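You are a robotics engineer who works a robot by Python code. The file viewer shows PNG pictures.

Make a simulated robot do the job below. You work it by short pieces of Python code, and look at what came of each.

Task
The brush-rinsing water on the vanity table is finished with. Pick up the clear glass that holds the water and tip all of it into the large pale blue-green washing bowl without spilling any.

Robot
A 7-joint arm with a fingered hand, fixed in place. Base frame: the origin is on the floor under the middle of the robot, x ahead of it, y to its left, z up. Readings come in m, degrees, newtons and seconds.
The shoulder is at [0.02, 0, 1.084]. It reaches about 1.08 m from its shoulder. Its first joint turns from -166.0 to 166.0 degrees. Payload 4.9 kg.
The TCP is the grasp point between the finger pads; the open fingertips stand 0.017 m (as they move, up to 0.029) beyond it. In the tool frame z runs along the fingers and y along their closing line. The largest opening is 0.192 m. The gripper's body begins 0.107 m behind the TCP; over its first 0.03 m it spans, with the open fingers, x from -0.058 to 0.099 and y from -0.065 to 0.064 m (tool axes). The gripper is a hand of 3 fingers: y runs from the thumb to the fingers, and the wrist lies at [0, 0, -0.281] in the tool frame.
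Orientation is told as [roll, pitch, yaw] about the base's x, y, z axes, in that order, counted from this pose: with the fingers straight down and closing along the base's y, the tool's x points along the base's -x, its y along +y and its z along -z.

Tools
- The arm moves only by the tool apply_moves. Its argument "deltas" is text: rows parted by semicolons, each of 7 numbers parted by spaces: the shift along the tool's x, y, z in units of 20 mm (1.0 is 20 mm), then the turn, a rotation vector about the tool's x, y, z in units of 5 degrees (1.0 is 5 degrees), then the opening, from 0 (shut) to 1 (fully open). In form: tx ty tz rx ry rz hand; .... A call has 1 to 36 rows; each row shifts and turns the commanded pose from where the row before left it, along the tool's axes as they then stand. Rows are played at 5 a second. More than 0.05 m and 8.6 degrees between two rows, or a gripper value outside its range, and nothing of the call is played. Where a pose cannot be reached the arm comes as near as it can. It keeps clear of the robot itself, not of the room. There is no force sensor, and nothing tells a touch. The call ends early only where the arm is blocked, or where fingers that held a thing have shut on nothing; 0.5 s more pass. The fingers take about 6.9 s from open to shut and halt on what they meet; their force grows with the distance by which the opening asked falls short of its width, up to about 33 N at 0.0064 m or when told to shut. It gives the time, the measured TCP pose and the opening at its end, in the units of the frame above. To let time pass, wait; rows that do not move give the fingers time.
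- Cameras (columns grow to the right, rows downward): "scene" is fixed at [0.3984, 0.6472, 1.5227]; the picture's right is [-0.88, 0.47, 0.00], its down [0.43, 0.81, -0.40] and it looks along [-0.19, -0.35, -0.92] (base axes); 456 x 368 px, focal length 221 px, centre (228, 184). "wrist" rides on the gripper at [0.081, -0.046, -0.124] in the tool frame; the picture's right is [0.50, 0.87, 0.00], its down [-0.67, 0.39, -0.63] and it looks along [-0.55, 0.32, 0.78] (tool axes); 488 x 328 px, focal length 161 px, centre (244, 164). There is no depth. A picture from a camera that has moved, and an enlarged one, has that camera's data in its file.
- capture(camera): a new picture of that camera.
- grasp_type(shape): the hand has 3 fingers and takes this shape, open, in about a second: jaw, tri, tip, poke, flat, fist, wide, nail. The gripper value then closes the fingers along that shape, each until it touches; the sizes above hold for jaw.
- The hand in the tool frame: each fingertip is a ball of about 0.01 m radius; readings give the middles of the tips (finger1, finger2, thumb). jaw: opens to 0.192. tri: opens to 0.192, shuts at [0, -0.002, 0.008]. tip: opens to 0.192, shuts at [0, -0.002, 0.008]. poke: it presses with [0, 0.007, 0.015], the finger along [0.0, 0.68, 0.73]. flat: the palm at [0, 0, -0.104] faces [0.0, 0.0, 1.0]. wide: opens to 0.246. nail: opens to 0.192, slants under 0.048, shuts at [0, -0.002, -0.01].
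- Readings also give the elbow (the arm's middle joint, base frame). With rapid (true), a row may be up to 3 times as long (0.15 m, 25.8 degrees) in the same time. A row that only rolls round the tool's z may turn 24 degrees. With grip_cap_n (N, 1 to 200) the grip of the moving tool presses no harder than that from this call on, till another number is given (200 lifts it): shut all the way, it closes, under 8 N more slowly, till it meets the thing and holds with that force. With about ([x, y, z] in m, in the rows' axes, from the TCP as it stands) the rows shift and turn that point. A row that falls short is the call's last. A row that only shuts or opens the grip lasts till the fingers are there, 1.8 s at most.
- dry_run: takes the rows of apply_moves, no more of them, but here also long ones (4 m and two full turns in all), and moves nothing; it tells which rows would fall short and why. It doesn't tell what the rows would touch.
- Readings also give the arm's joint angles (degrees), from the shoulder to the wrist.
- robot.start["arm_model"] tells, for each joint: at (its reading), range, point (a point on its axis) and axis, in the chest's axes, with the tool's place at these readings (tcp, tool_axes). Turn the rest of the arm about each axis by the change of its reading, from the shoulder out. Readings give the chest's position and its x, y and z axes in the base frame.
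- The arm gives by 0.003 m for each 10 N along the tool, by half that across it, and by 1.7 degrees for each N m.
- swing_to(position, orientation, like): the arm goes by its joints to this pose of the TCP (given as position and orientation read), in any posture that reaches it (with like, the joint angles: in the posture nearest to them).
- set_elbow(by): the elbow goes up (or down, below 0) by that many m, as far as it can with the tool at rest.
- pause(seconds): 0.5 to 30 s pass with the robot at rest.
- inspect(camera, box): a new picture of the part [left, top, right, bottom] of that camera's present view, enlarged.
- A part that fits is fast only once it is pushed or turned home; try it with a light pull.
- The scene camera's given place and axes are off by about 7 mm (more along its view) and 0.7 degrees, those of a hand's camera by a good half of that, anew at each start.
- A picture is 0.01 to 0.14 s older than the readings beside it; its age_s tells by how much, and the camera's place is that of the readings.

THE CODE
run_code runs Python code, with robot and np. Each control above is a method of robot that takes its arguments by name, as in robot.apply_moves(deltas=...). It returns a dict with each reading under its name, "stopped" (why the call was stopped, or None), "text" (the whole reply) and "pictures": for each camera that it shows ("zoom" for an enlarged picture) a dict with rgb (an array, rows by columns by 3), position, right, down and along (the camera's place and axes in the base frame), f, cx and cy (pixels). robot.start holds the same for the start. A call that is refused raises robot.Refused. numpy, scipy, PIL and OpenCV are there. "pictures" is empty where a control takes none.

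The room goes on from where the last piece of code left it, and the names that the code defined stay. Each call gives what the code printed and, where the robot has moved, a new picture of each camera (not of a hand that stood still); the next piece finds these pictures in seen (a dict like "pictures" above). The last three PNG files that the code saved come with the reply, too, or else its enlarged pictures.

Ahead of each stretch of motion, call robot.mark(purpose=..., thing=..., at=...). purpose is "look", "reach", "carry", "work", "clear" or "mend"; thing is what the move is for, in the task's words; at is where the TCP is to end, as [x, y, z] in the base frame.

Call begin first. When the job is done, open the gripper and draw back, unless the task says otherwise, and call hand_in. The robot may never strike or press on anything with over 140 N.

Request:
begin()

```text
The code runs in /workdir/runs/start0.
time_s: 0.0
position: [0.2999, 0.5333, 1.1004]
orientation: [0.0, 0.0, 0.0]
finger_gap: 0.1923
shape: jaw
fingertips: [[0.0908, 0.0524, 0.0079], [-0.0914, 0.0529, 0.0078], [0.0004, -0.106, 0.0078]]
joint angles: [-68.9, 19.7, 6.1, 72.1, 0.0, 82.1, -21.1]
elbow: [0.085, 0.1648, 1.3996]
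chest position: [-0.0009, -0.0001, 1.0835]
chest axes: [[1.0, 0.0, 0.0], [0.0, 1.0, -0.0001], [0.0, 0.0001, 1.0]]
at 0 s; pictures: scene, wrist
```

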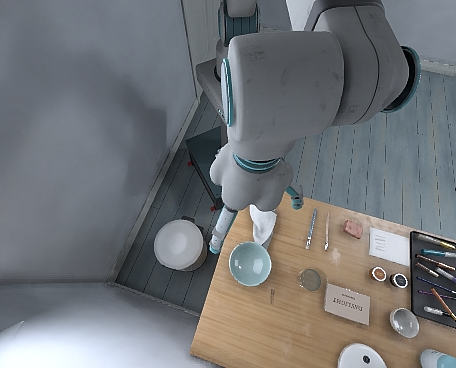

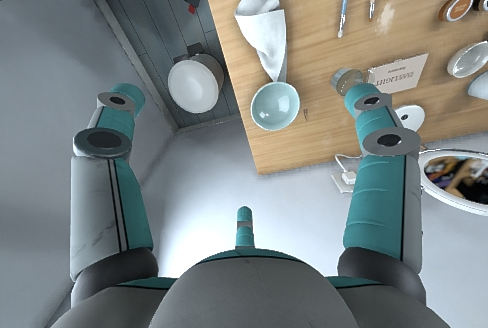

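```python
print(robot.start.keys())
for k,v in robot.start.items():
    if k not in('pictures',): print(k, v)
for c,p in robot.start['pictures'].items():
    print(c,{k:v for k,v in p.items() if k!='rgb'})
r=robot.inspect(camera='scene',box=[180,170,456,368])
print(r['text'])
r2=robot.inspect(camera='scene',box=[220,230,340,310])
r3=robot.inspect(camera='wrist',box=[220,0,488,200])
```

```text
dict_keys(['stopped', 'text', 'time_s', 'position', 'orientation', 'finger_gap', 'shape', 'fingertips', 'joint angles', 'elbow', 'chest position', 'chest axes', 'pictures', 'arm_model'])
stopped None
text time_s: 0.0
position: [0.2999, 0.5333, 1.1004]
orientation: [0.0, 0.0, 0.0]
finger_gap: 0.1923
shape: jaw
fingertips: [[0.0908, 0.0524, 0.0079], [-0.0914, 0.0529, 0.0078], [0.0004, -0.106, 0.0078]]
joint angles: [-68.9, 19.7, 6.1, 72.1, 0.0, 82.1, -21.1]
elbow: [0.085, 0.1648, 1.3996]
chest position: [-0.0009, -0.0001, 1.0835]
chest axes: [[1.0, 0.0, 0.0], [0.0, 1.0, -0.0001], [0.0, 0.0001, 1.0]]
time_s 0.0
position [0.2999, 0.5333, 1.1004]
orientation [0.0, 0.0, 0.0]
finger_gap 0.1923
shape jaw
fingertips [[0.0908, 0.0524, 0.0079], [-0.0914, 0.0529, 0.0078], [0.0004, -0.106, 0.0078]]
joint angles [-68.9, 19.7, 6.1, 72.1, 0.0, 82.1, -21.1]
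elbow [0.085, 0.1648, 1.3996]
chest position [-0.0009, -0.0001, 1.0835]
chest axes [[1.0, 0.0, 0.0], [0.0, 1.0, -0.0001], [0.0, 0.0001, 1.0]]
arm_model {'at': [-68.87, 19.68, 6.09, 72.12, -0.01, 82.12, -21.13], 'range': [[-164.0, 164.0], [-84.0, 118.0], [-26.0, 95.0], [2.0, 147.0], [-164.0, 164.0], [-115.0, 115.0], [-172.0, 172.0]], 'point': [[0.02, -0.0001, -0.1732], [0.02, -0.0001, 0.0002], [0.0419, 0.0567, 0.1705], [0.0831, 0.1633, 0.3162], [0.1332, 0.2929, 0.337], [0.2992, 0.5329, 0.2978], [0.2992, 0.5329, 0.2278]], 'axis': [[0.0, 0.0001, -1.0], [-0.9327, 0.3605, 0.0], [-0.9327, 0.3605, 0.0], [-0.9327, 0.3605, 0.0], [0.3571, 0.9239, -0.137], [-0.9327, 0.3605, -0.0001], [0.0001, 0.0001, -1.0]], 'slides': [False, False, False, False, False, False, False], 'tcp': [0.2992, 0.533, 0.0166], 'tool_axes': [[-1.0, 0.0, -0.0001], [0.0, 1.0, 0.0001], [0.0001, 0.0001, -1.0]]}
scene {'position': array([0.3984, 0.6472, 1.5227]), 'right': array([-0.8818,  0.4717,  0.    ]), 'down': array([ 0.433 ,  0.8095, -0.3966]), 'along': array([-0.1871, -0.3497, -0.918 ]), 'f': 221.4, 'cx': 228.0, 'cy': 184.0, 'age_s': 0.047}
wrist {'position': array([0.2181, 0.4863, 1.2233]), 'right': array([-4.994e-01,  8.665e-01, -4.000e-04]), 'down': array([0.6719, 0.3876, 0.6311]), 'along': array([ 0.5469,  0.3148, -0.7757]), 'f': 160.6, 'cx': 244.0, 'cy': 164.0, 'age_s': 0.022}
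1.65 times; it has an f, cx and cy of its own
at 0 s; pictures: 002_zoom.png, 003_zoom.png, 004_zoom.png
```

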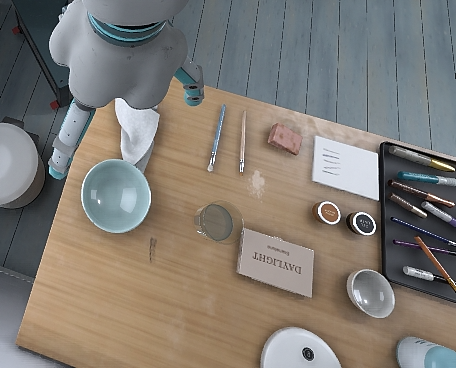

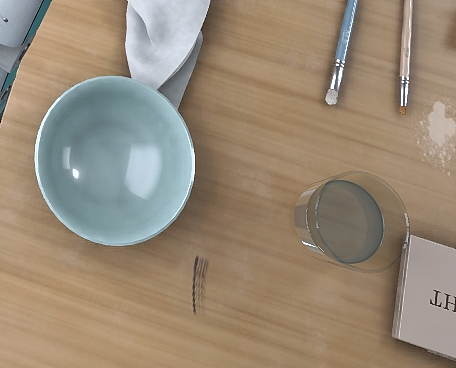

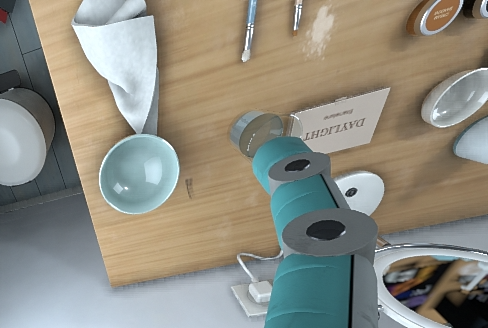

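```python
from PIL import Image
import os
def save(p,name,s=2):
    im=Image.fromarray(p['rgb']); im=im.resize((im.width*s,im.height*s),Image.LANCZOS); im.save(name)
zs_g=robot.inspect(camera='scene',box=[275,250,351,311])['pictures']['zoom']
zw_g=robot.inspect(camera='wrist',box=[310,55,391,110])['pictures']['zoom']
zw_b=robot.inspect(camera='wrist',box=[235,75,325,135])['pictures']['zoom']
zs_b=robot.inspect(camera='scene',box=[215,235,291,296])['pictures']['zoom']
for p in (zs_g,zw_g,zw_b,zs_b): print({k:v for k,v in p.items() if k!='rgb'},p['rgb'].shape)
save(zs_g,'a.png');save(zw_g,'b.png');save(zw_b,'c.png')
```

```text
{'position': array([0.3984, 0.6472, 1.5227]), 'right': array([-0.8818,  0.4717,  0.    ]), 'down': array([ 0.433 ,  0.8095, -0.3966]), 'along': array([-0.1871, -0.3497, -0.918 ]), 'f': 1328.2, 'cx': -282.0, 'cy': -395.0, 'age_s': 0.047} (368, 456, 3)
{'position': array([0.2181, 0.4863, 1.2233]), 'right': array([-4.994e-01,  8.665e-01, -4.000e-04]), 'down': array([0.6719, 0.3876, 0.6311]), 'along': array([ 0.5469,  0.3148, -0.7757]), 'f': 958.0, 'cx': -391.1, 'cy': 650.0, 'age_s': 0.022} (328, 488, 3)
{'position': array([0.2181, 0.4863, 1.2233]), 'right': array([-4.994e-01,  8.665e-01, -4.000e-04]), 'down': array([0.6719, 0.3876, 0.6311]), 'along': array([ 0.5469,  0.3148, -0.7757]), 'f': 871.0, 'cx': 48.8, 'cy': 483.9, 'age_s': 0.022} (328, 488, 3)
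{'position': array([0.3984, 0.6472, 1.5227]), 'right': array([-0.8818,  0.4717,  0.    ]), 'down': array([ 0.433 ,  0.8095, -0.3966]), 'along': array([-0.1871, -0.3497, -0.918 ]), 'f': 1328.2, 'cx': 78.0, 'cy': -305.0, 'age_s': 0.047} (368, 456, 3)
at 0 s; pictures: a.png, b.png, c.png
```

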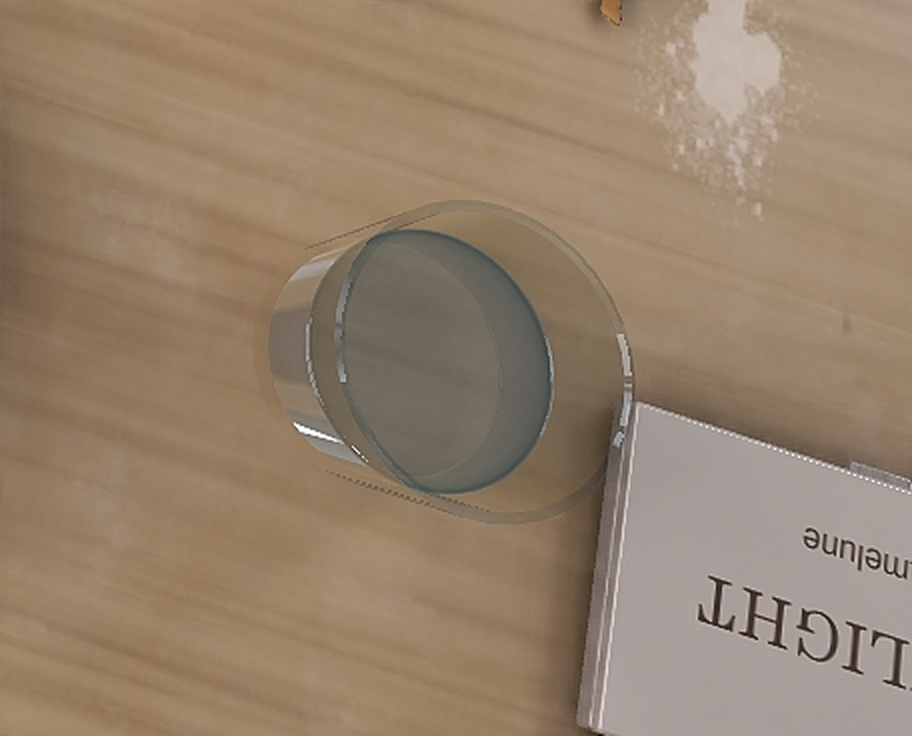

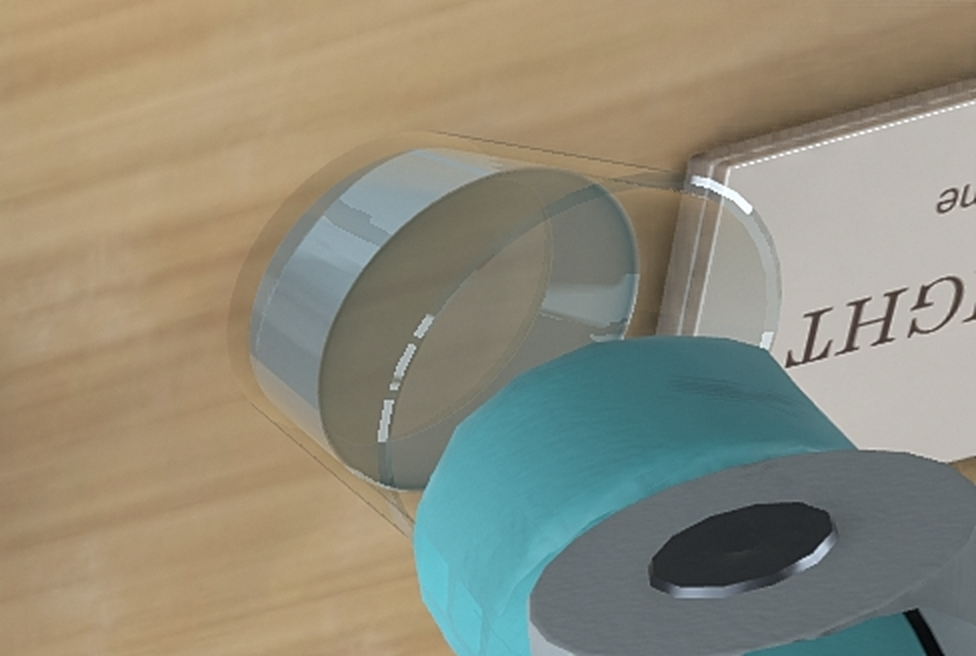

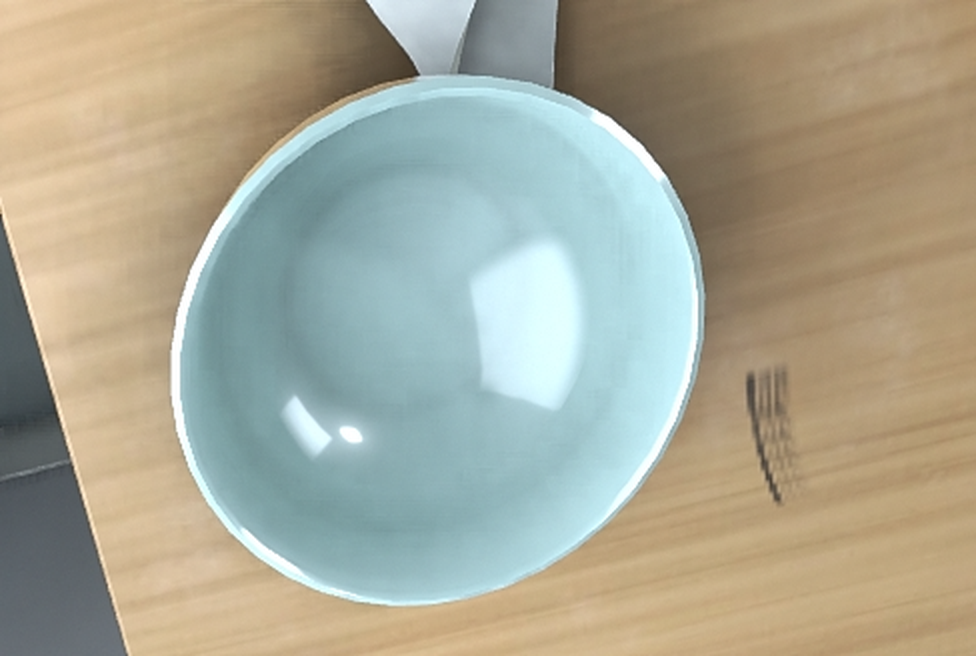

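```python
save(zs_b,'a.png')
zs_t=robot.inspect(camera='scene',box=[170,270,291,368])['pictures']['zoom']
zw_t=robot.inspect(camera='wrist',box=[320,0,440,81])['pictures']['zoom']
zs_u=robot.inspect(camera='scene',box=[280,230,401,328])['pictures']['zoom']
save(zs_u,'b.png');save(zw_t,'c.png')
```

```text
at 0 s; pictures: a.png, b.png, c.png
```

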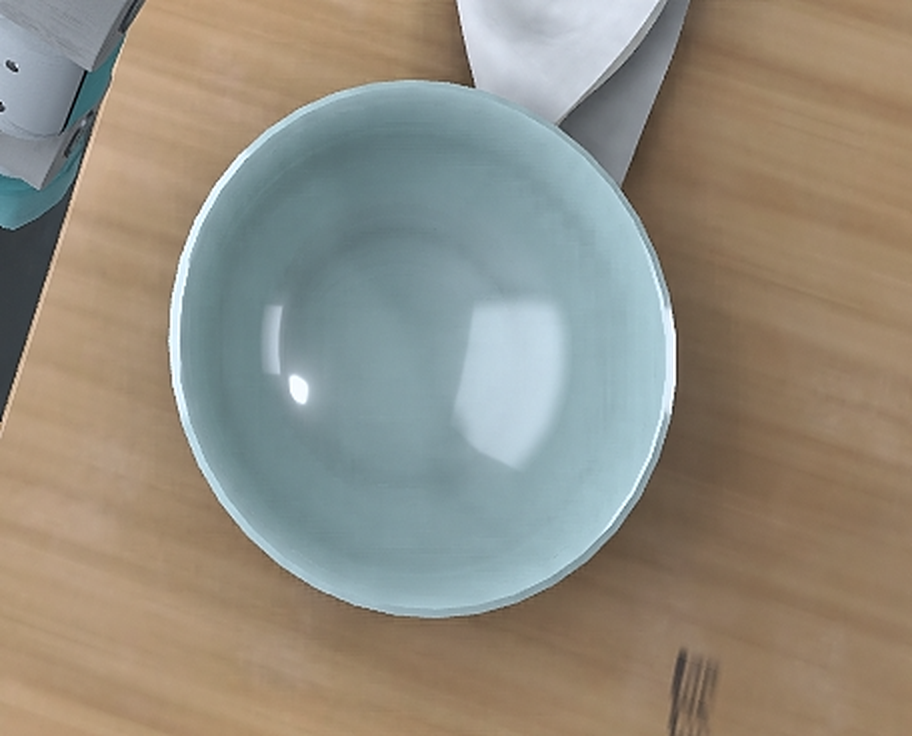

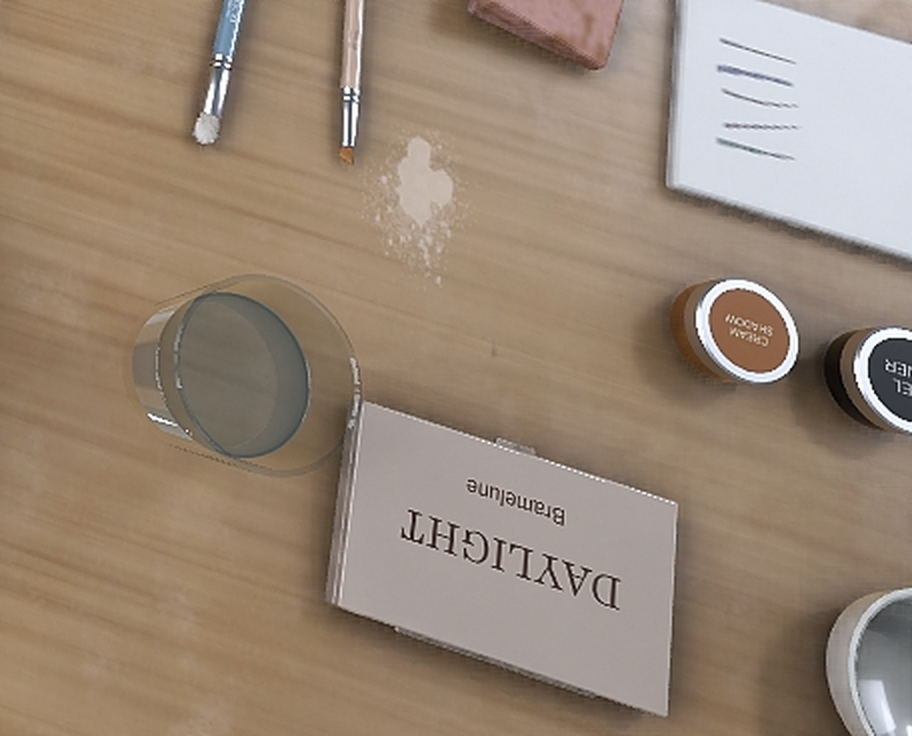

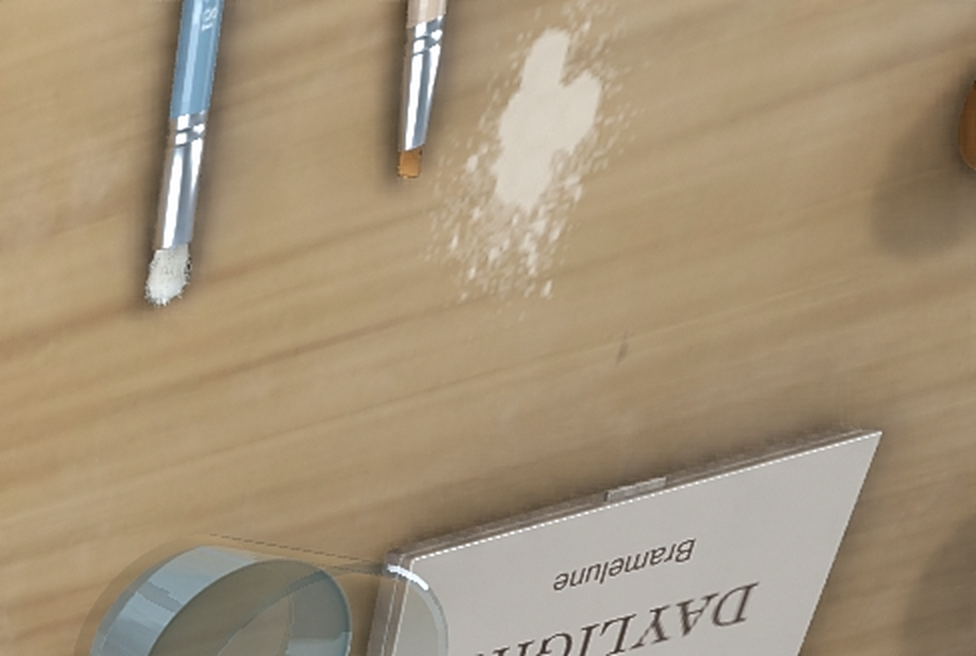

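```python
from scipy.optimize import least_squares
def ray(p,u,v,s=1):
    u=u/s;v=v/s
    d=p['along']+p['right']*(u-p['cx'])/p['f']+p['down']*(v-p['cy'])/p['f']
    return np.array(p['position']),d/np.linalg.norm(d)
def tri(*rs):
    A=np.zeros((3,3));b=np.zeros(3)
    for o,d in rs:
        M=np.eye(3)-np.outer(d,d);A+=M;b+=M@o
    x=np.linalg.solve(A,b)
    return x,[np.linalg.norm(np.cross(x-o,d)) for o,d in rs]
def onz(r,z):
    o,d=r;return o+d*(z-o[2])/d[2]
def proj(p,X,s=1):
    X=np.asarray(X)-p['position'];z=X@p['along']
    return np.stack([(X@p['right']/z*p['f']+p['cx'])*s,(X@p['down']/z*p['f']+p['cy'])*s],-1)
np.set_printoptions(precision=4,suppress=True)
pairs={'dot':((zs_u,494,351),(zw_t,623,348)),'powtop':((zs_u,419,137),(zw_t,553,29)),'speck':((zs_u,438,280),(zw_t,547,290)),
'palTL':((zs_u,365,402),(zw_t,411,562)),'palTR':((zs_u,677,504),(zw_t,881,432)),'brush':((zs_u,347,157),(zw_t,410,165)),
'mark':((zs_b,682,651),(zw_b,751,374))}
for k,(a,b) in pairs.items(): print(k,tri(ray(*a,2),ray(*b,2)))
bowl_s=[(169,340),(190,232),(250,147),(330,94),(410,80),(500,95),(560,128),(622,190),(662,272),(677,360),(660,460),(610,540),(530,598),(440,618),(350,602),(270,556),(200,468)]
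bowl_w=[(171,365),(190,272),(245,182),(330,110),(440,74),(520,80),(600,115),(667,183),(704,300),(690,390),(640,490),(550,565),(410,605),(300,583),(225,522),(185,445)]
def fitc(obs,x0):
    def res(x):
        o=[]
        for p,pts in obs:
            for u,v in pts:
                q=onz(ray(p,u,v,2),x[2]); o.append(np.hypot(q[0]-x[0],q[1]-x[1])-x[3])
        return o
    r=least_squares(res,x0); return r.x,np.std(r.fun)
print('bowl',fitc([(zs_b,bowl_s),(zw_b,bowl_w)],[0.33,0.62,0.8,0.07]))
rim_s=[(335,335),(348,270),(400,215),(465,199),(540,220),(600,280),(630,350),(633,410),(605,480),(510,523),(430,502),(370,450),(345,395)]
rim_w=[(378,440),(390,375),(425,312),(490,245),(560,198),(640,176),(700,176),(752,207),(780,280),(775,340)]
print('rim',fitc([(zs_g,rim_s),(zw_g,rim_w)],[0.2,0.75,0.85,0.035]))
wat_s=[(311,335),(330,270),(410,230),(480,250),(535,310),(553,380),(530,455),(450,493),(380,470),(325,400)]
wat_w=[(319,400),(340,315),(400,235),(470,185),(545,168),(610,195),(639,270),(625,335),(400,490),(340,465)]
print('water',fitc([(zs_g,wat_s),(zw_g,wat_w)],[0.2,0.75,0.8,0.035]))
bot_s=[(253,340),(265,285),(260,400),(300,460)]
bot_w=[(228,330),(245,255),(300,180),(370,137),(420,130),(245,395)]
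print('bot',fitc([(zs_g,bot_s),(zw_g,bot_w)],[0.2,0.75,0.75,0.035]))
bi_s=[(268,340),(285,285),(275,395),(500,370),(480,300),(420,252),(470,455),(420,477)]
bi_w=[(250,345),(270,265),(330,190),(420,149),(552,230),(530,310),(470,390),(400,435)]
print('botin',fitc([(zs_g,bi_s),(zw_g,bi_w)],[0.2,0.75,0.75,0.035]))
```

```text
dot (array([0.0459, 0.8251, 0.721 ]), [np.float64(0.0018824172270677237), np.float64(0.0018824172270676314)])
powtop (array([0.0169, 0.7361, 0.7231]), [np.float64(0.002085562908028738), np.float64(0.00208556290802878)])
speck (array([0.0501, 0.7894, 0.7237]), [np.float64(0.001696195839345602), np.float64(0.001696195839345593)])
palTL (array([0.1167, 0.8107, 0.7382]), [np.float64(0.0009632470306837314), np.float64(0.0009632470306837852)])
palTR (array([0.0234, 0.9047, 0.7363]), [np.float64(0.0020587710913543764), np.float64(0.002058771091354254)])
brush (array([0.0536, 0.7273, 0.725 ]), [np.float64(0.0015253161172091275), np.float64(0.0015253161172091069)])
mark (array([0.2847, 0.7402, 0.7259]), [np.float64(0.001418748024786561), np.float64(0.0014187480247866494)])
bowl (array([0.314 , 0.6385, 0.7879, 0.0662]), np.float64(0.0005382919899069616))
rim (array([0.1709, 0.7688, 0.813 , 0.0368]), np.float64(0.0008810831941735447))
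water (array([0.1704, 0.7693, 0.7742, 0.0314]), np.float64(0.0008612923767370507))
bot (array([0.1701, 0.7709, 0.7259, 0.0339]), np.float64(0.001201340822803143))
botin (array([0.1714, 0.7683, 0.74  , 0.0313]), np.float64(0.0012171331398225281))
at 0 s; pictures: none, as the robot has not moved
```

```python
z1=robot.inspect(camera='scene',box=[320,270,456,368])['pictures']['zoom']
z2=robot.inspect(camera='wrist',box=[320,30,488,230])['pictures']['zoom']
z3=robot.inspect(camera='scene',box=[150,0,456,250])['pictures']['zoom']
save(z1,'a.png');save(z2,'b.png');save(z3,'c.png')
```

```text
at 0 s; pictures: a.png, b.png, c.png
```

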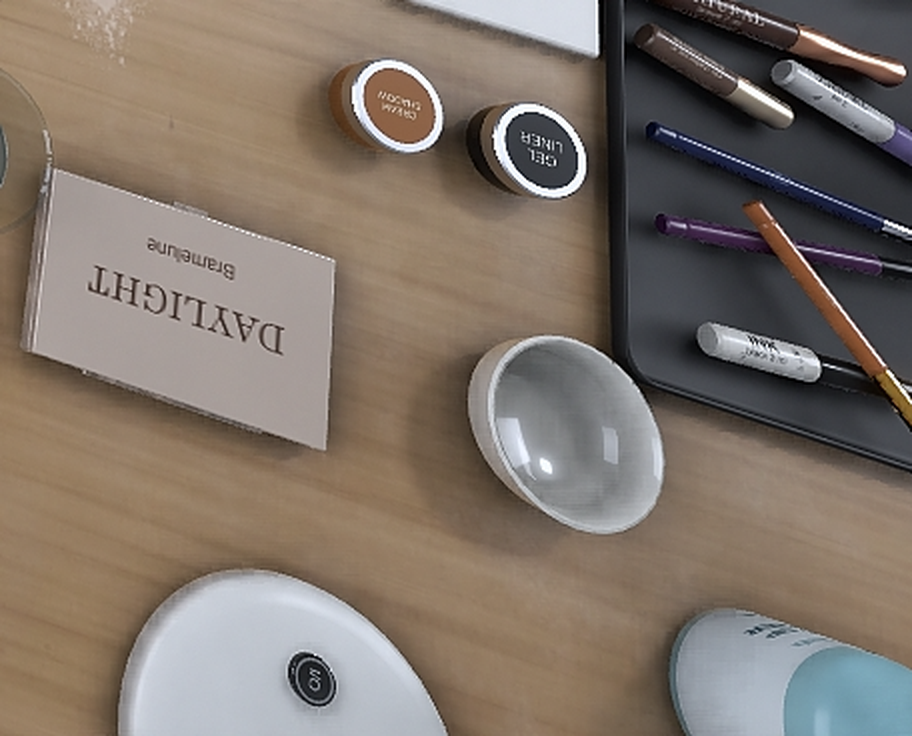

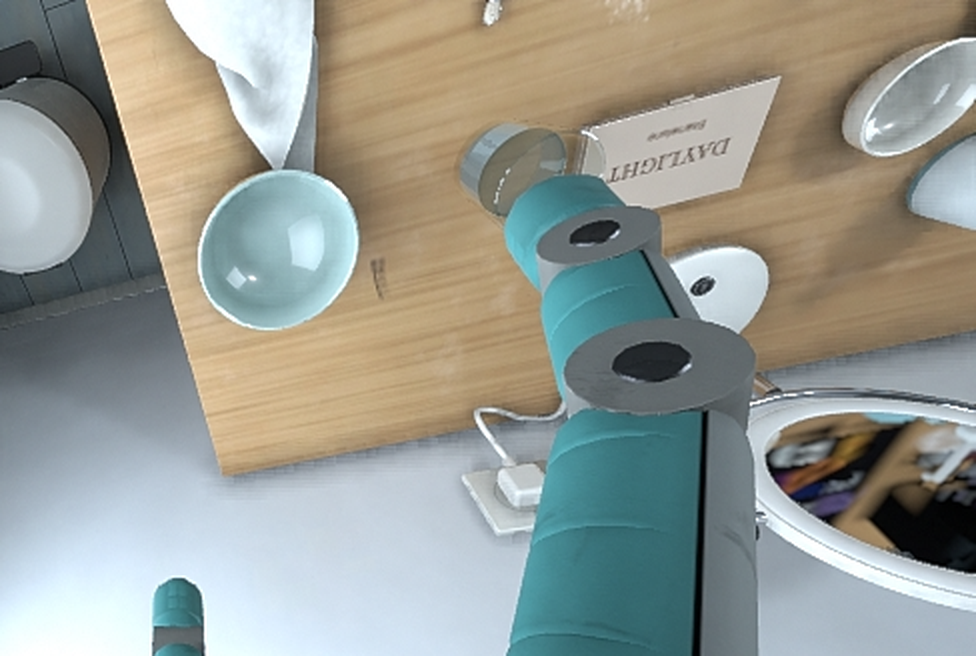

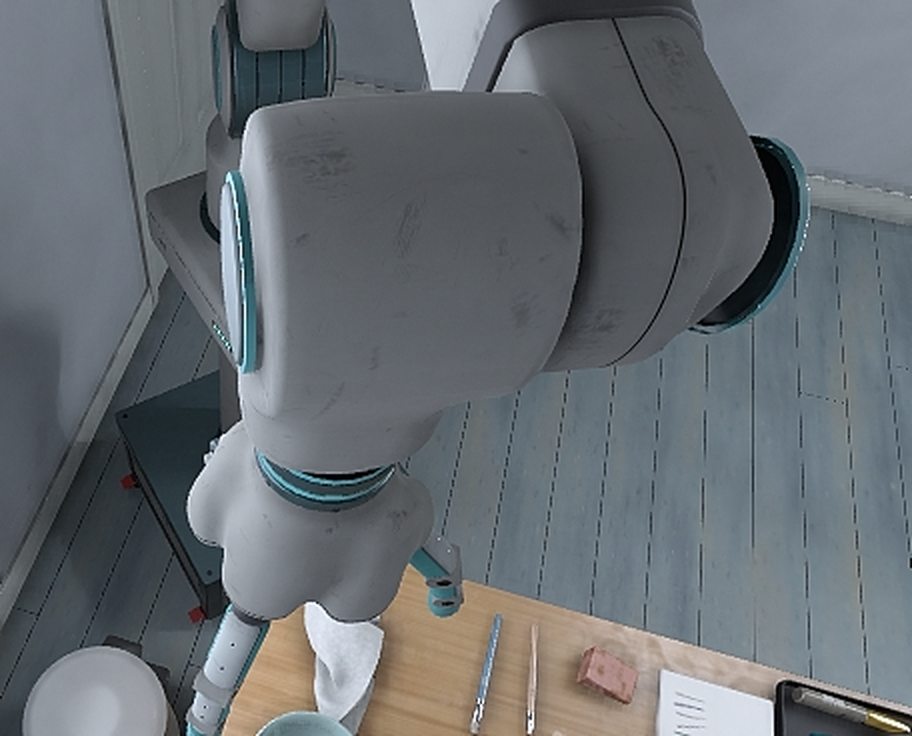

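```python
import cv2
S0=robot.start['pictures']['scene'];W0=robot.start['pictures']['wrist']
big=robot.inspect(camera='scene',box=[180,145,456,368])['pictures']['zoom']
def ortho(p,z,name,xr=(-0.3,0.7),yr=(0.3,1.3),n=900):
    xs=np.linspace(*xr,n);ys=np.linspace(yr[1],yr[0],n)
    X,Y=np.meshgrid(xs,ys);P=np.stack([X,Y,np.full_like(X,z)],-1)
    uv=proj(p,P).astype(np.float32)
    im=cv2.remap(p['rgb'],uv[...,0]-.5,uv[...,1]-.5,cv2.INTER_LINEAR).copy()
    for x in np.arange(np.ceil(xr[0]*10)/10,xr[1],0.1):
        c=int((x-xr[0])/(xr[1]-xr[0])*n);cv2.line(im,(c,0),(c,n),(255,255,0),1);cv2.putText(im,f'{x:.1f}',(c+2,12),0,0.45,(255,0,0),1)
    for y in np.arange(np.ceil(yr[0]*10)/10,yr[1],0.1):
        c=int((yr[1]-y)/(yr[1]-yr[0])*n);cv2.line(im,(0,c),(n,c),(255,255,0),1);cv2.putText(im,f'{y:.1f}',(2,c-2),0,0.45,(255,0,0),1)
    Image.fromarray(im).save(name)
ortho(big,0.724,'a.png');ortho(W0,0.724,'b.png')
```

```text
at 0 s; pictures: a.png, b.png
```

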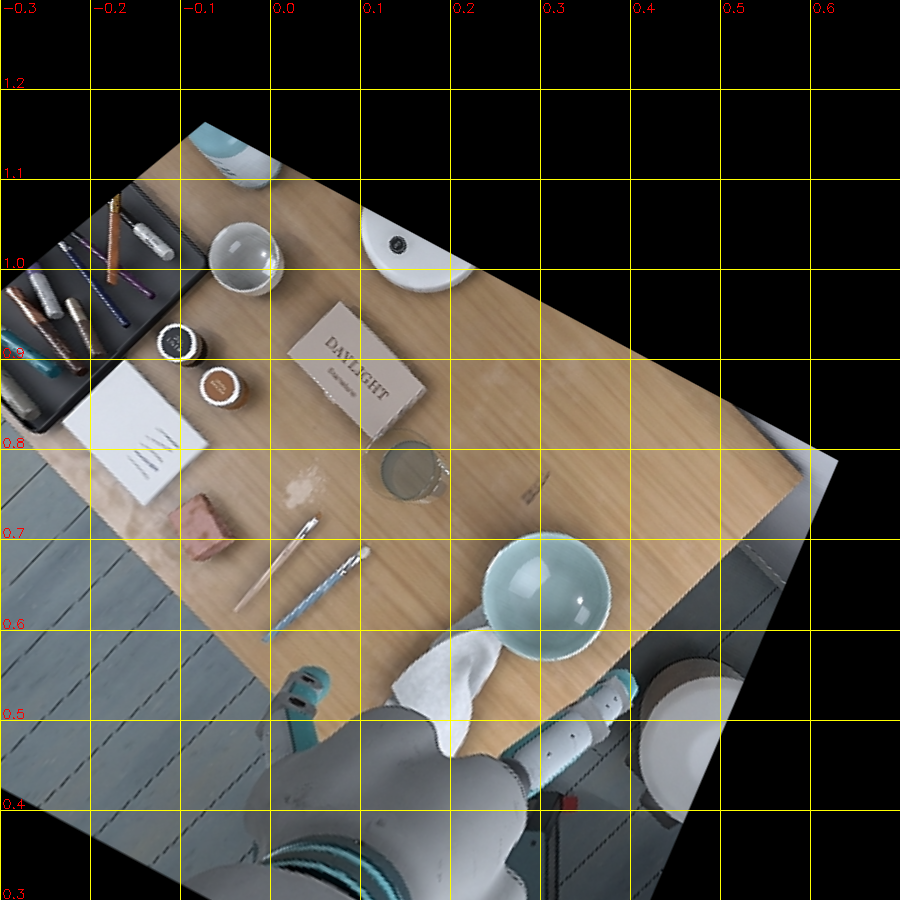

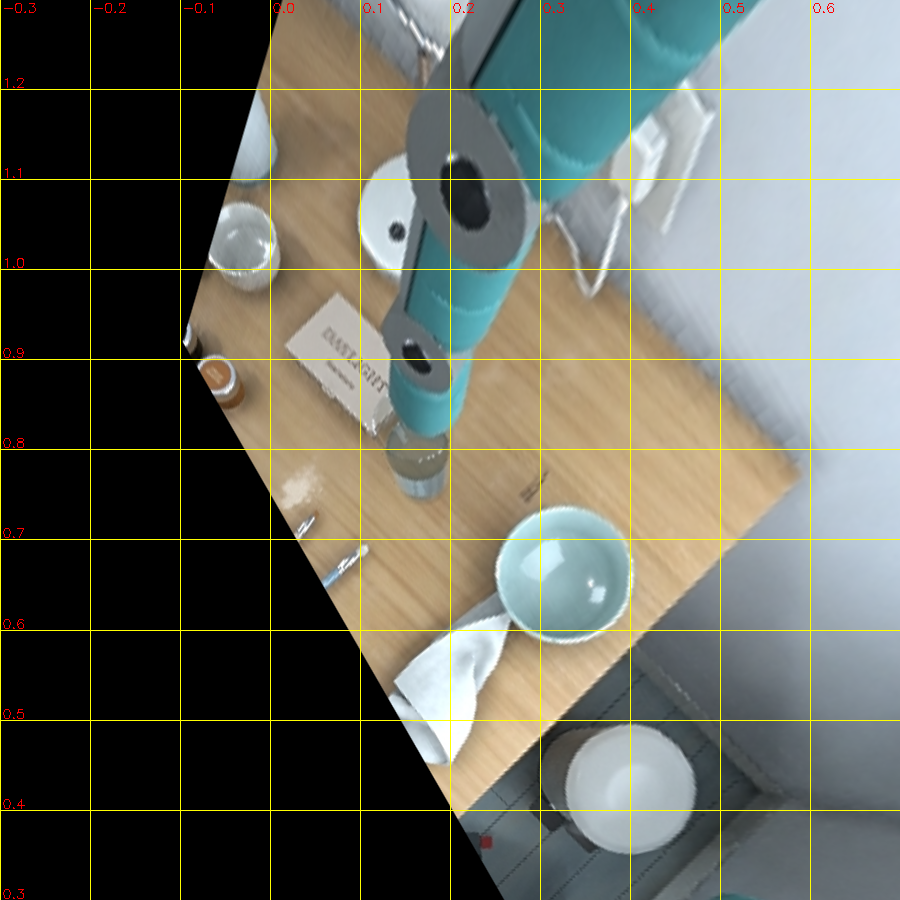

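```python
from scipy.spatial.transform import Rotation as Ro
for uv in [(112,283),(150,205),(200,103),(190,312)]:
    print('floor edge',onz(ray(S0,*uv),0))
print('floor edge w',onz(ray(W0,178,130),0),onz(ray(W0,105,0),0))
print('bin',tri(ray(S0,178,244),ray(W0,193,86)))
print('table corner',onz(ray(S0,191,352),.724),onz(ray(W0,258,175),.724),onz(ray(W0,208,0),.724))
AM=robot.start['arm_model'];CH=np.array(robot.start['chest position'])
q0=np.array(AM['at']);PT=np.array(AM['point']);AX=np.array(AM['axis']);AX/=np.linalg.norm(AX,axis=1)[:,None];RG=np.array(AM['range'])
def fk(q):
    R=np.eye(3);t=np.zeros(3);pts=[]
    for i in range(7):
        pts.append(R@PT[i]+t+CH)
        Ri=Ro.from_rotvec(AX[i]*np.radians(q[i]-q0[i])).as_matrix()
        t=t+R@(PT[i]-Ri@PT[i]);R=R@Ri
    return R@np.array(AM['tcp'])+t+CH,R@np.array(AM['tool_axes']).T,np.array(pts)
def ik(p,R,qs):
    def res(q):
        a,B,_=fk(q)
        return np.r_[(a-p)*1000,Ro.from_matrix(B@R.T).as_rotvec()*300,(q-qs)*0.02]
    r=least_squares(res,np.clip(qs,RG[:,0]+.01,RG[:,1]-.01),bounds=(RG[:,0],RG[:,1]));return r.x,np.linalg.norm(r.fun[:6])
R0=np.diag([-1.,1,-1])
def Rz(a):return Ro.from_euler('z',a,degrees=True).as_matrix()
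G=np.array([0.1707,0.769]);B=np.array([0.314,0.6385]);ZT=0.724;ZR=0.813;ZB=0.788
lipT=np.array([0.037*np.cos(np.radians(210)),0.037*np.sin(np.radians(210)),-0.027])
for az in(-45,-60,-75,-90,-114.7):
    Rg=Rz(az+30)@R0;d=np.array([np.cos(np.radians(az)),np.sin(np.radians(az)),0]);ax=np.cross([0,0,1],d)
    q,e=ik(np.r_[G,0.786],Rg,q0);print('az',az,'grasp',q.round(0),round(e,2))
    for th in range(0,121,5):
        R=Ro.from_rotvec(ax*np.radians(th)).as_matrix()@Rg
        lip=np.r_[B,ZB+np.interp(th,[0,50,70,90,110,120],[.11,.052,.035,.04,.05,.06])]+d*np.interp(th,[0,50,70,90,110],[-.05,-.022,-.018,-.005,.015])
        q,e=ik(lip-R@lipT,R,q)
        if th in(0,30,50,70,90,105,110,120):print('  ',th,q.round(0),round(e,2),'wrist',fk(q)[2][5].round(3))
```

```text
floor edge [1.0497 0.3207 0.    ]
floor edge [ 0.6607 -0.0525  0.    ]
floor edge [-0.0626 -0.7427  0.    ]
floor edge [0.6832 0.6968 0.    ]
floor edge w [1.0387 0.3203 0.    ] [ 0.4706 -0.2297 -0.    ]
bin (array([0.5592, 0.3529, 0.2495]), [np.float64(0.0003094784666410507), np.float64(0.0003094784666410287)])
table corner [0.5877 0.7689 0.724 ] [0.5926 0.7705 0.724 ] [0.2085 0.3895 0.724 ]
az -45 grasp [-84.  79.  -4.  29.  -0.  76.   9.] 0.04
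   0 [-77.  56.   1.  52.  -0.  71.   2.] 0.01 wrist [0.252 0.7   1.152]
   30 [-65.  47.   6.  62.  34.  58. -26.] 0.0 wrist [0.358 0.595 1.102]
   50 [-56.  49.   9.  62.  58.  63. -48.] 0.0 wrist [0.419 0.533 1.032]
   70 [-49.  57.  12.  57.  76.  75. -63.] 0.0 wrist [0.461 0.491 0.945]
   90 [-45.  67.  12.  51.  90.  90. -69.] 0.0 wrist [0.49  0.462 0.865]
   105 [-42.  76.  11.  44. 100. 102. -69.] 0.0 wrist [0.501 0.451 0.805]
   110 [-42.  79.  10.  41. 103. 105. -68.] 0.0 wrist [0.502 0.45  0.786]
   120 [-42.  85.   9.  37. 112. 111. -66.] 0.0 wrist [0.493 0.459 0.753]
az -60 grasp [-84.  79.  -4.  29.  -0.  76.  24.] 0.04
   0 [-76.  62.  -1.  44.  -0.  75.  16.] 0.01 wrist [0.27  0.714 1.152]
   30 [-66.  44.   8.  65.  33.  49. -13.] 0.0 wrist [0.345 0.585 1.102]
   50 [-57.  42.  14.  68.  64.  50. -45.] 0.0 wrist [0.388 0.509 1.032]
   70 [-49.  46.  19.  66.  87.  63. -68.] 0.0 wrist [0.418 0.458 0.945]
   90 [-44.  54.  22.  61. 100.  81. -78.] 0.0 wrist [0.439 0.423 0.865]
   105 [-42.  62.  23.  56. 108.  94. -81.] 0.0 wrist [0.447 0.409 0.805]
   110 [-41.  65.  23.  54. 111.  99. -82.] 0.0 wrist [0.447 0.408 0.786]
   120 [-42.  71.  22.  49. 118. 107. -81.] 0.0 wrist [0.441 0.419 0.753]
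az -75 grasp [-84.  79.  -4.  29.  -0.  76.  39.] 0.04
   0 [-74.  68.  -3.  36.  -0.  79.  29.] 0.0 wrist [0.291 0.722 1.152]
   30 [-67.  41.  10.  68.  29.  40.   3.] 0.0 wrist [0.33  0.579 1.102]
   50 [-58.  35.  21.  72.  70.  36. -40.] 0.0 wrist [0.353 0.495 1.032]
   70 [-50.  35.  31.  69. 101.  52. -73.] 0.0 wrist [0.368 0.437 0.945]
   90 [-45.  41.  37.  66. 115.  73. -88.] 0.0 wrist [0.378 0.398 0.865]
   105 [-43.  49.  39.  61. 121.  89. -92.] 0.0 wrist [0.383 0.382 0.805]
   110 [-42.  52.  39.  58. 123.  94. -93.] 0.0 wrist [0.383 0.381 0.786]
   120 [-43.  58.  38.  53. 128. 103. -92.] 0.0 wrist [0.38  0.394 0.753]
az -90 grasp [-84.  79.  -4.  29.  -0.  76.  54.] 0.04
   0 [-73.  75.  -7.  28.  -0.  83.  43.] 0.0 wrist [0.314 0.725 1.152]
   30 [-69.  39.  11.  72.  20.  32.  24.] 0.0 wrist [0.314 0.577 1.102]
   50 [-61.  26.  32.  70.  75.  23. -33.] 0.01 wrist [0.314 0.49  1.032]
   70 [-52.  19.  57.  60. 117.  40. -79.] 0.0 wrist [0.314 0.43  0.945]
   90 [-48.  23.  66.  56. 132.  65. -94.] 0.0 wrist [0.314 0.389 0.865]
   105 [-46.  30.  69.  50. 137.  82. -99.] 0.0 wrist [0.314 0.373 0.805]
   110 [ -45.   34.   69.   47.  139.   88. -100.] 0.0 wrist [0.314 0.372 0.786]
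   120 [ -46.   41.   68.   41.  143.   97. -100.] 0.0 wrist [0.314 0.385 0.753]
az -114.7 grasp [-84.  79.  -4.  29.  -0.  76.  79.] 0.04
   0 [-70.  85. -12.  18.  -0.  89.  65.] 1.01 wrist [0.35  0.716 1.152]
   30 [-71.  38.  10.  79.  -8.  23.  72.] 0.0 wrist [0.288 0.582 1.102]
   50 [-67.  -5.  95.  40. -76.   1. 137.] 2.07 wrist [0.253 0.505 1.034]
   70 [-73.   1.  86.  50.  16. -27.  49.] 0.0 wrist [0.227 0.449 0.945]
   90 [-74.   5.  95.  46.  10. -56.  54.] 0.0 wrist [0.21  0.412 0.865]
   105 [-74.  15.  95.  41.   9. -76.  56.] 0.0 wrist [0.203 0.398 0.805]
   110 [-74.  19.  95.  38.   8. -82.  56.] 0.0 wrist [0.203 0.396 0.786]
   120 [-74.  30.  93.  30.   7. -93.  56.] 0.0 wrist [0.208 0.408 0.753]
at 0 s; pictures: none, as the robot has not moved
```

```python
def Rof(o):return Ro.from_euler('xyz',o,degrees=True).as_matrix()@R0
cmd={'p':np.array(robot.start['position']),'R':Rof(robot.start['orientation'])}
def rows(path):
    p,R=cmd['p'],cmd['R'];out=[]
    for p2,R2,g in path:
        t=R.T@(p2-p)/0.02;r=np.degrees(Ro.from_matrix(R.T@R2).as_rotvec())/5
        out.append(' '.join(f'{x:.4f}' for x in(*t,*r,g)));p,R=p2,R2
    return '; '.join(out)
def go(path,**k):
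    r=robot.apply_moves(deltas=rows(path),**k)
    cmd['p'],cmd['R']=path[-1][0].copy(),path[-1][1].copy()
    print(r['text']);print('err',np.array(r['position'])-cmd['p'],np.degrees(Ro.from_matrix(Rof(r['orientation'])@cmd['R'].T).as_rotvec()))
    return r
def ss(t):return t*t*(3-2*t)
def bez(P,s):
    P=[np.array(x,float) for x in P]
    while len(P)>1:P=[a+(b-a)*s for a,b in zip(P,P[1:])]
    return P[0]
Rg=Rz(-30)@R0
hov=np.r_[G,0.875];N=16
path=[]
for i in range(1,N+1):
    s=ss(i/N);path.append((bez([cmd['p'],np.r_[G,1.0],hov],s),Rz(-30*s)@R0,1-0.4*min(1,i/14)))
print(robot.dry_run(deltas=rows(path))['text'])
robot.mark(purpose='reach',thing='the clear glass that holds the water',at=[G[0],G[1],0.786])
r=go(path)
```

```text
every row is in reach
fingertips at the last pose, as now bent (base frame): [[0.118, 0.86, 0.867], [0.275, 0.769, 0.867], [0.117, 0.677, 0.867]]
time_s: 3.7
position: [0.1693, 0.7689, 0.8738]
orientation: [-0.2, -0.2, -29.8]
finger_gap: 0.1147
shape: jaw
fingertips: [[0.0587, 0.0333, 0.007], [-0.0573, 0.0334, 0.0074], [-0.0003, -0.068, 0.0074]]
joint angles: [-84.0, 74.1, -3.3, 24.5, -0.2, 84.8, 23.8]
elbow: [0.059, 0.3559, 1.1533]
joints allow a turn about the tool's z of: [140.0, -190.0]
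chest position: [-0.0009, -0.0, 1.0835]
chest axes: [[1.0, 0.0, 0.0], [0.0, 1.0, -0.0001], [0.0, 0.0001, 1.0]]
err [-0.0014 -0.0001 -0.0012] [-0.2731 -0.0737  0.1997]
at 4 s; pictures: scene, wrist
```

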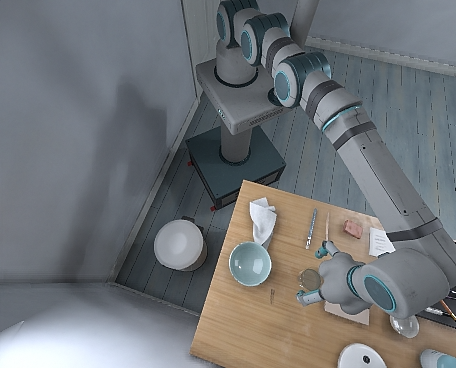

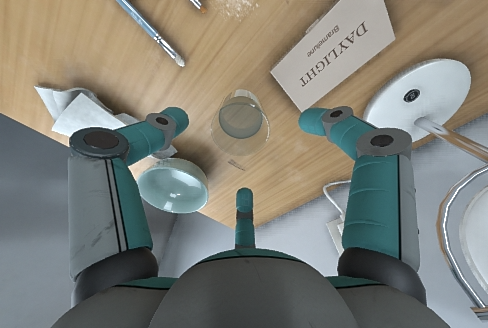

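```python
W1=seen['wrist'];S1=seen['scene']
w1g=robot.inspect(camera='wrist',box=[180,80,302,162])['pictures']['zoom']
w1b=robot.inspect(camera='wrist',box=[120,148,230,222])['pictures']['zoom']
s1=robot.inspect(camera='scene',box=[280,235,392,325])['pictures']['zoom']
def circ(c,r,n=90,R=np.eye(3)):
    a=np.linspace(0,2*np.pi,n);return np.array(c)+(R@np.stack([r*np.cos(a),r*np.sin(a),0*a])).T
def over(p,name,sets,s=2):
    im=np.array(Image.fromarray(p['rgb']).resize((p['rgb'].shape[1]*s,p['rgb'].shape[0]*s),Image.LANCZOS))
    for P in sets:
        for u,v in proj(p,P,s):cv2.circle(im,(int(u),int(v)),1,(255,0,0),-1)
    Image.fromarray(im).save(name)
tips=np.array(r['position'])+(Rof(r['orientation'])@np.array(r['fingertips']).T).T
over(w1g,'a.png',[circ([*G,.813],.0368,40),circ([*G,.724],.033,40)])
over(w1b,'b.png',[circ([*B,.788],.0662,40)])
over(s1,'c.png',[tips])
print(proj(W1,tips))
```

```text
[[312.2771 119.4026]
 [244.9214 194.9708]
 [177.0831 119.7351]]
at 4 s; pictures: a.png, b.png, c.png
```

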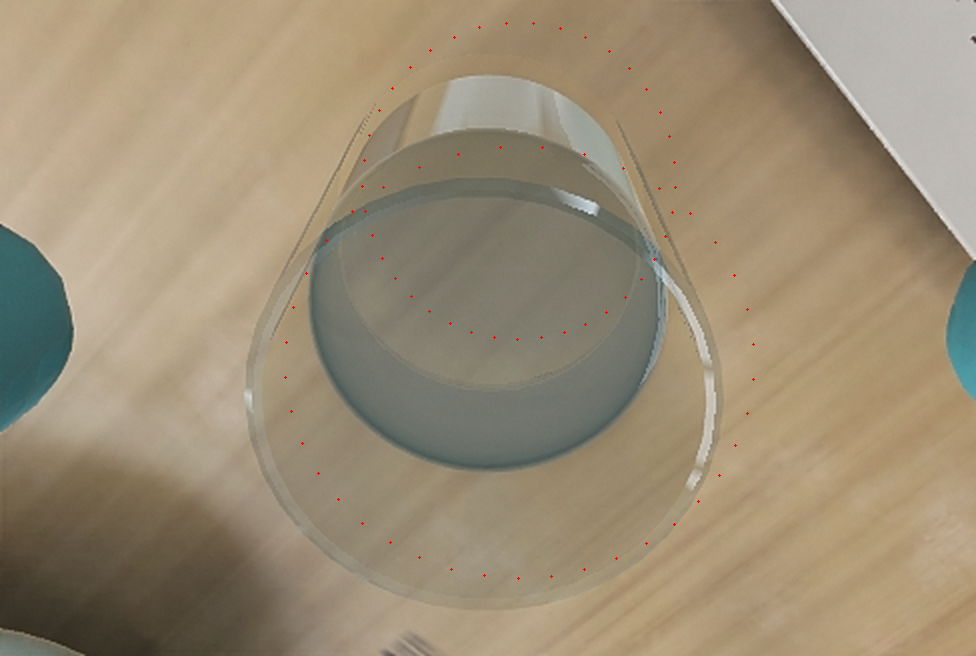

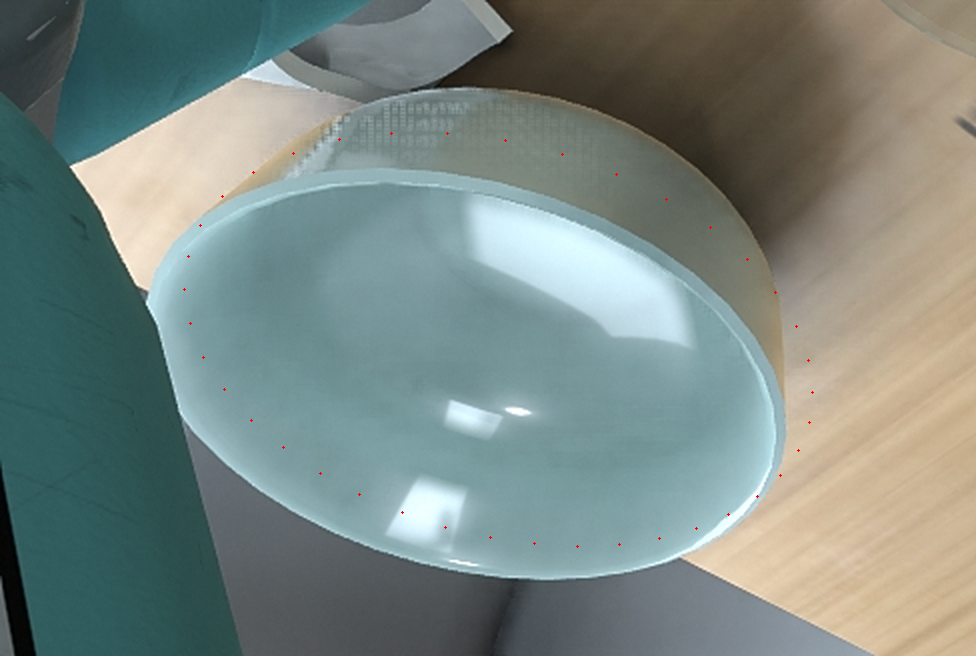

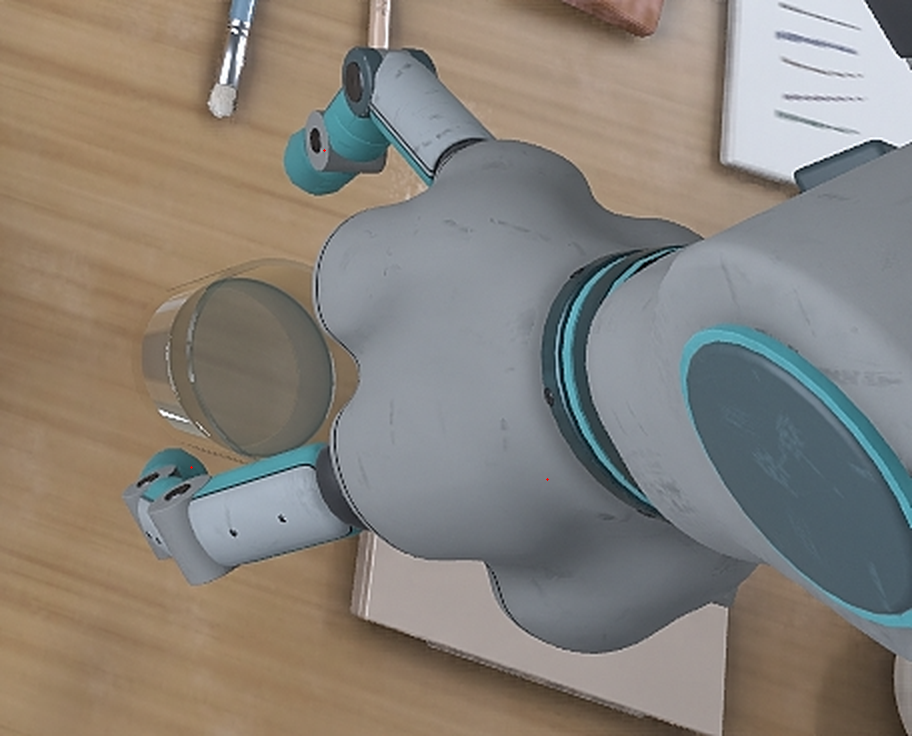

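```python
w1f=robot.inspect(camera='wrist',box=[150,90,340,218])['pictures']['zoom']
w1t=robot.inspect(camera='wrist',box=[160,0,410,168])['pictures']['zoom']
w1m=robot.inspect(camera='wrist',box=[200,150,322,232])['pictures']['zoom']
over(w1f,'a.png',[tips]);over(w1t,'b.png',[tips]);over(w1m,'c.png',[tips])
```

```text
at 4 s; pictures: a.png, b.png, c.png
```

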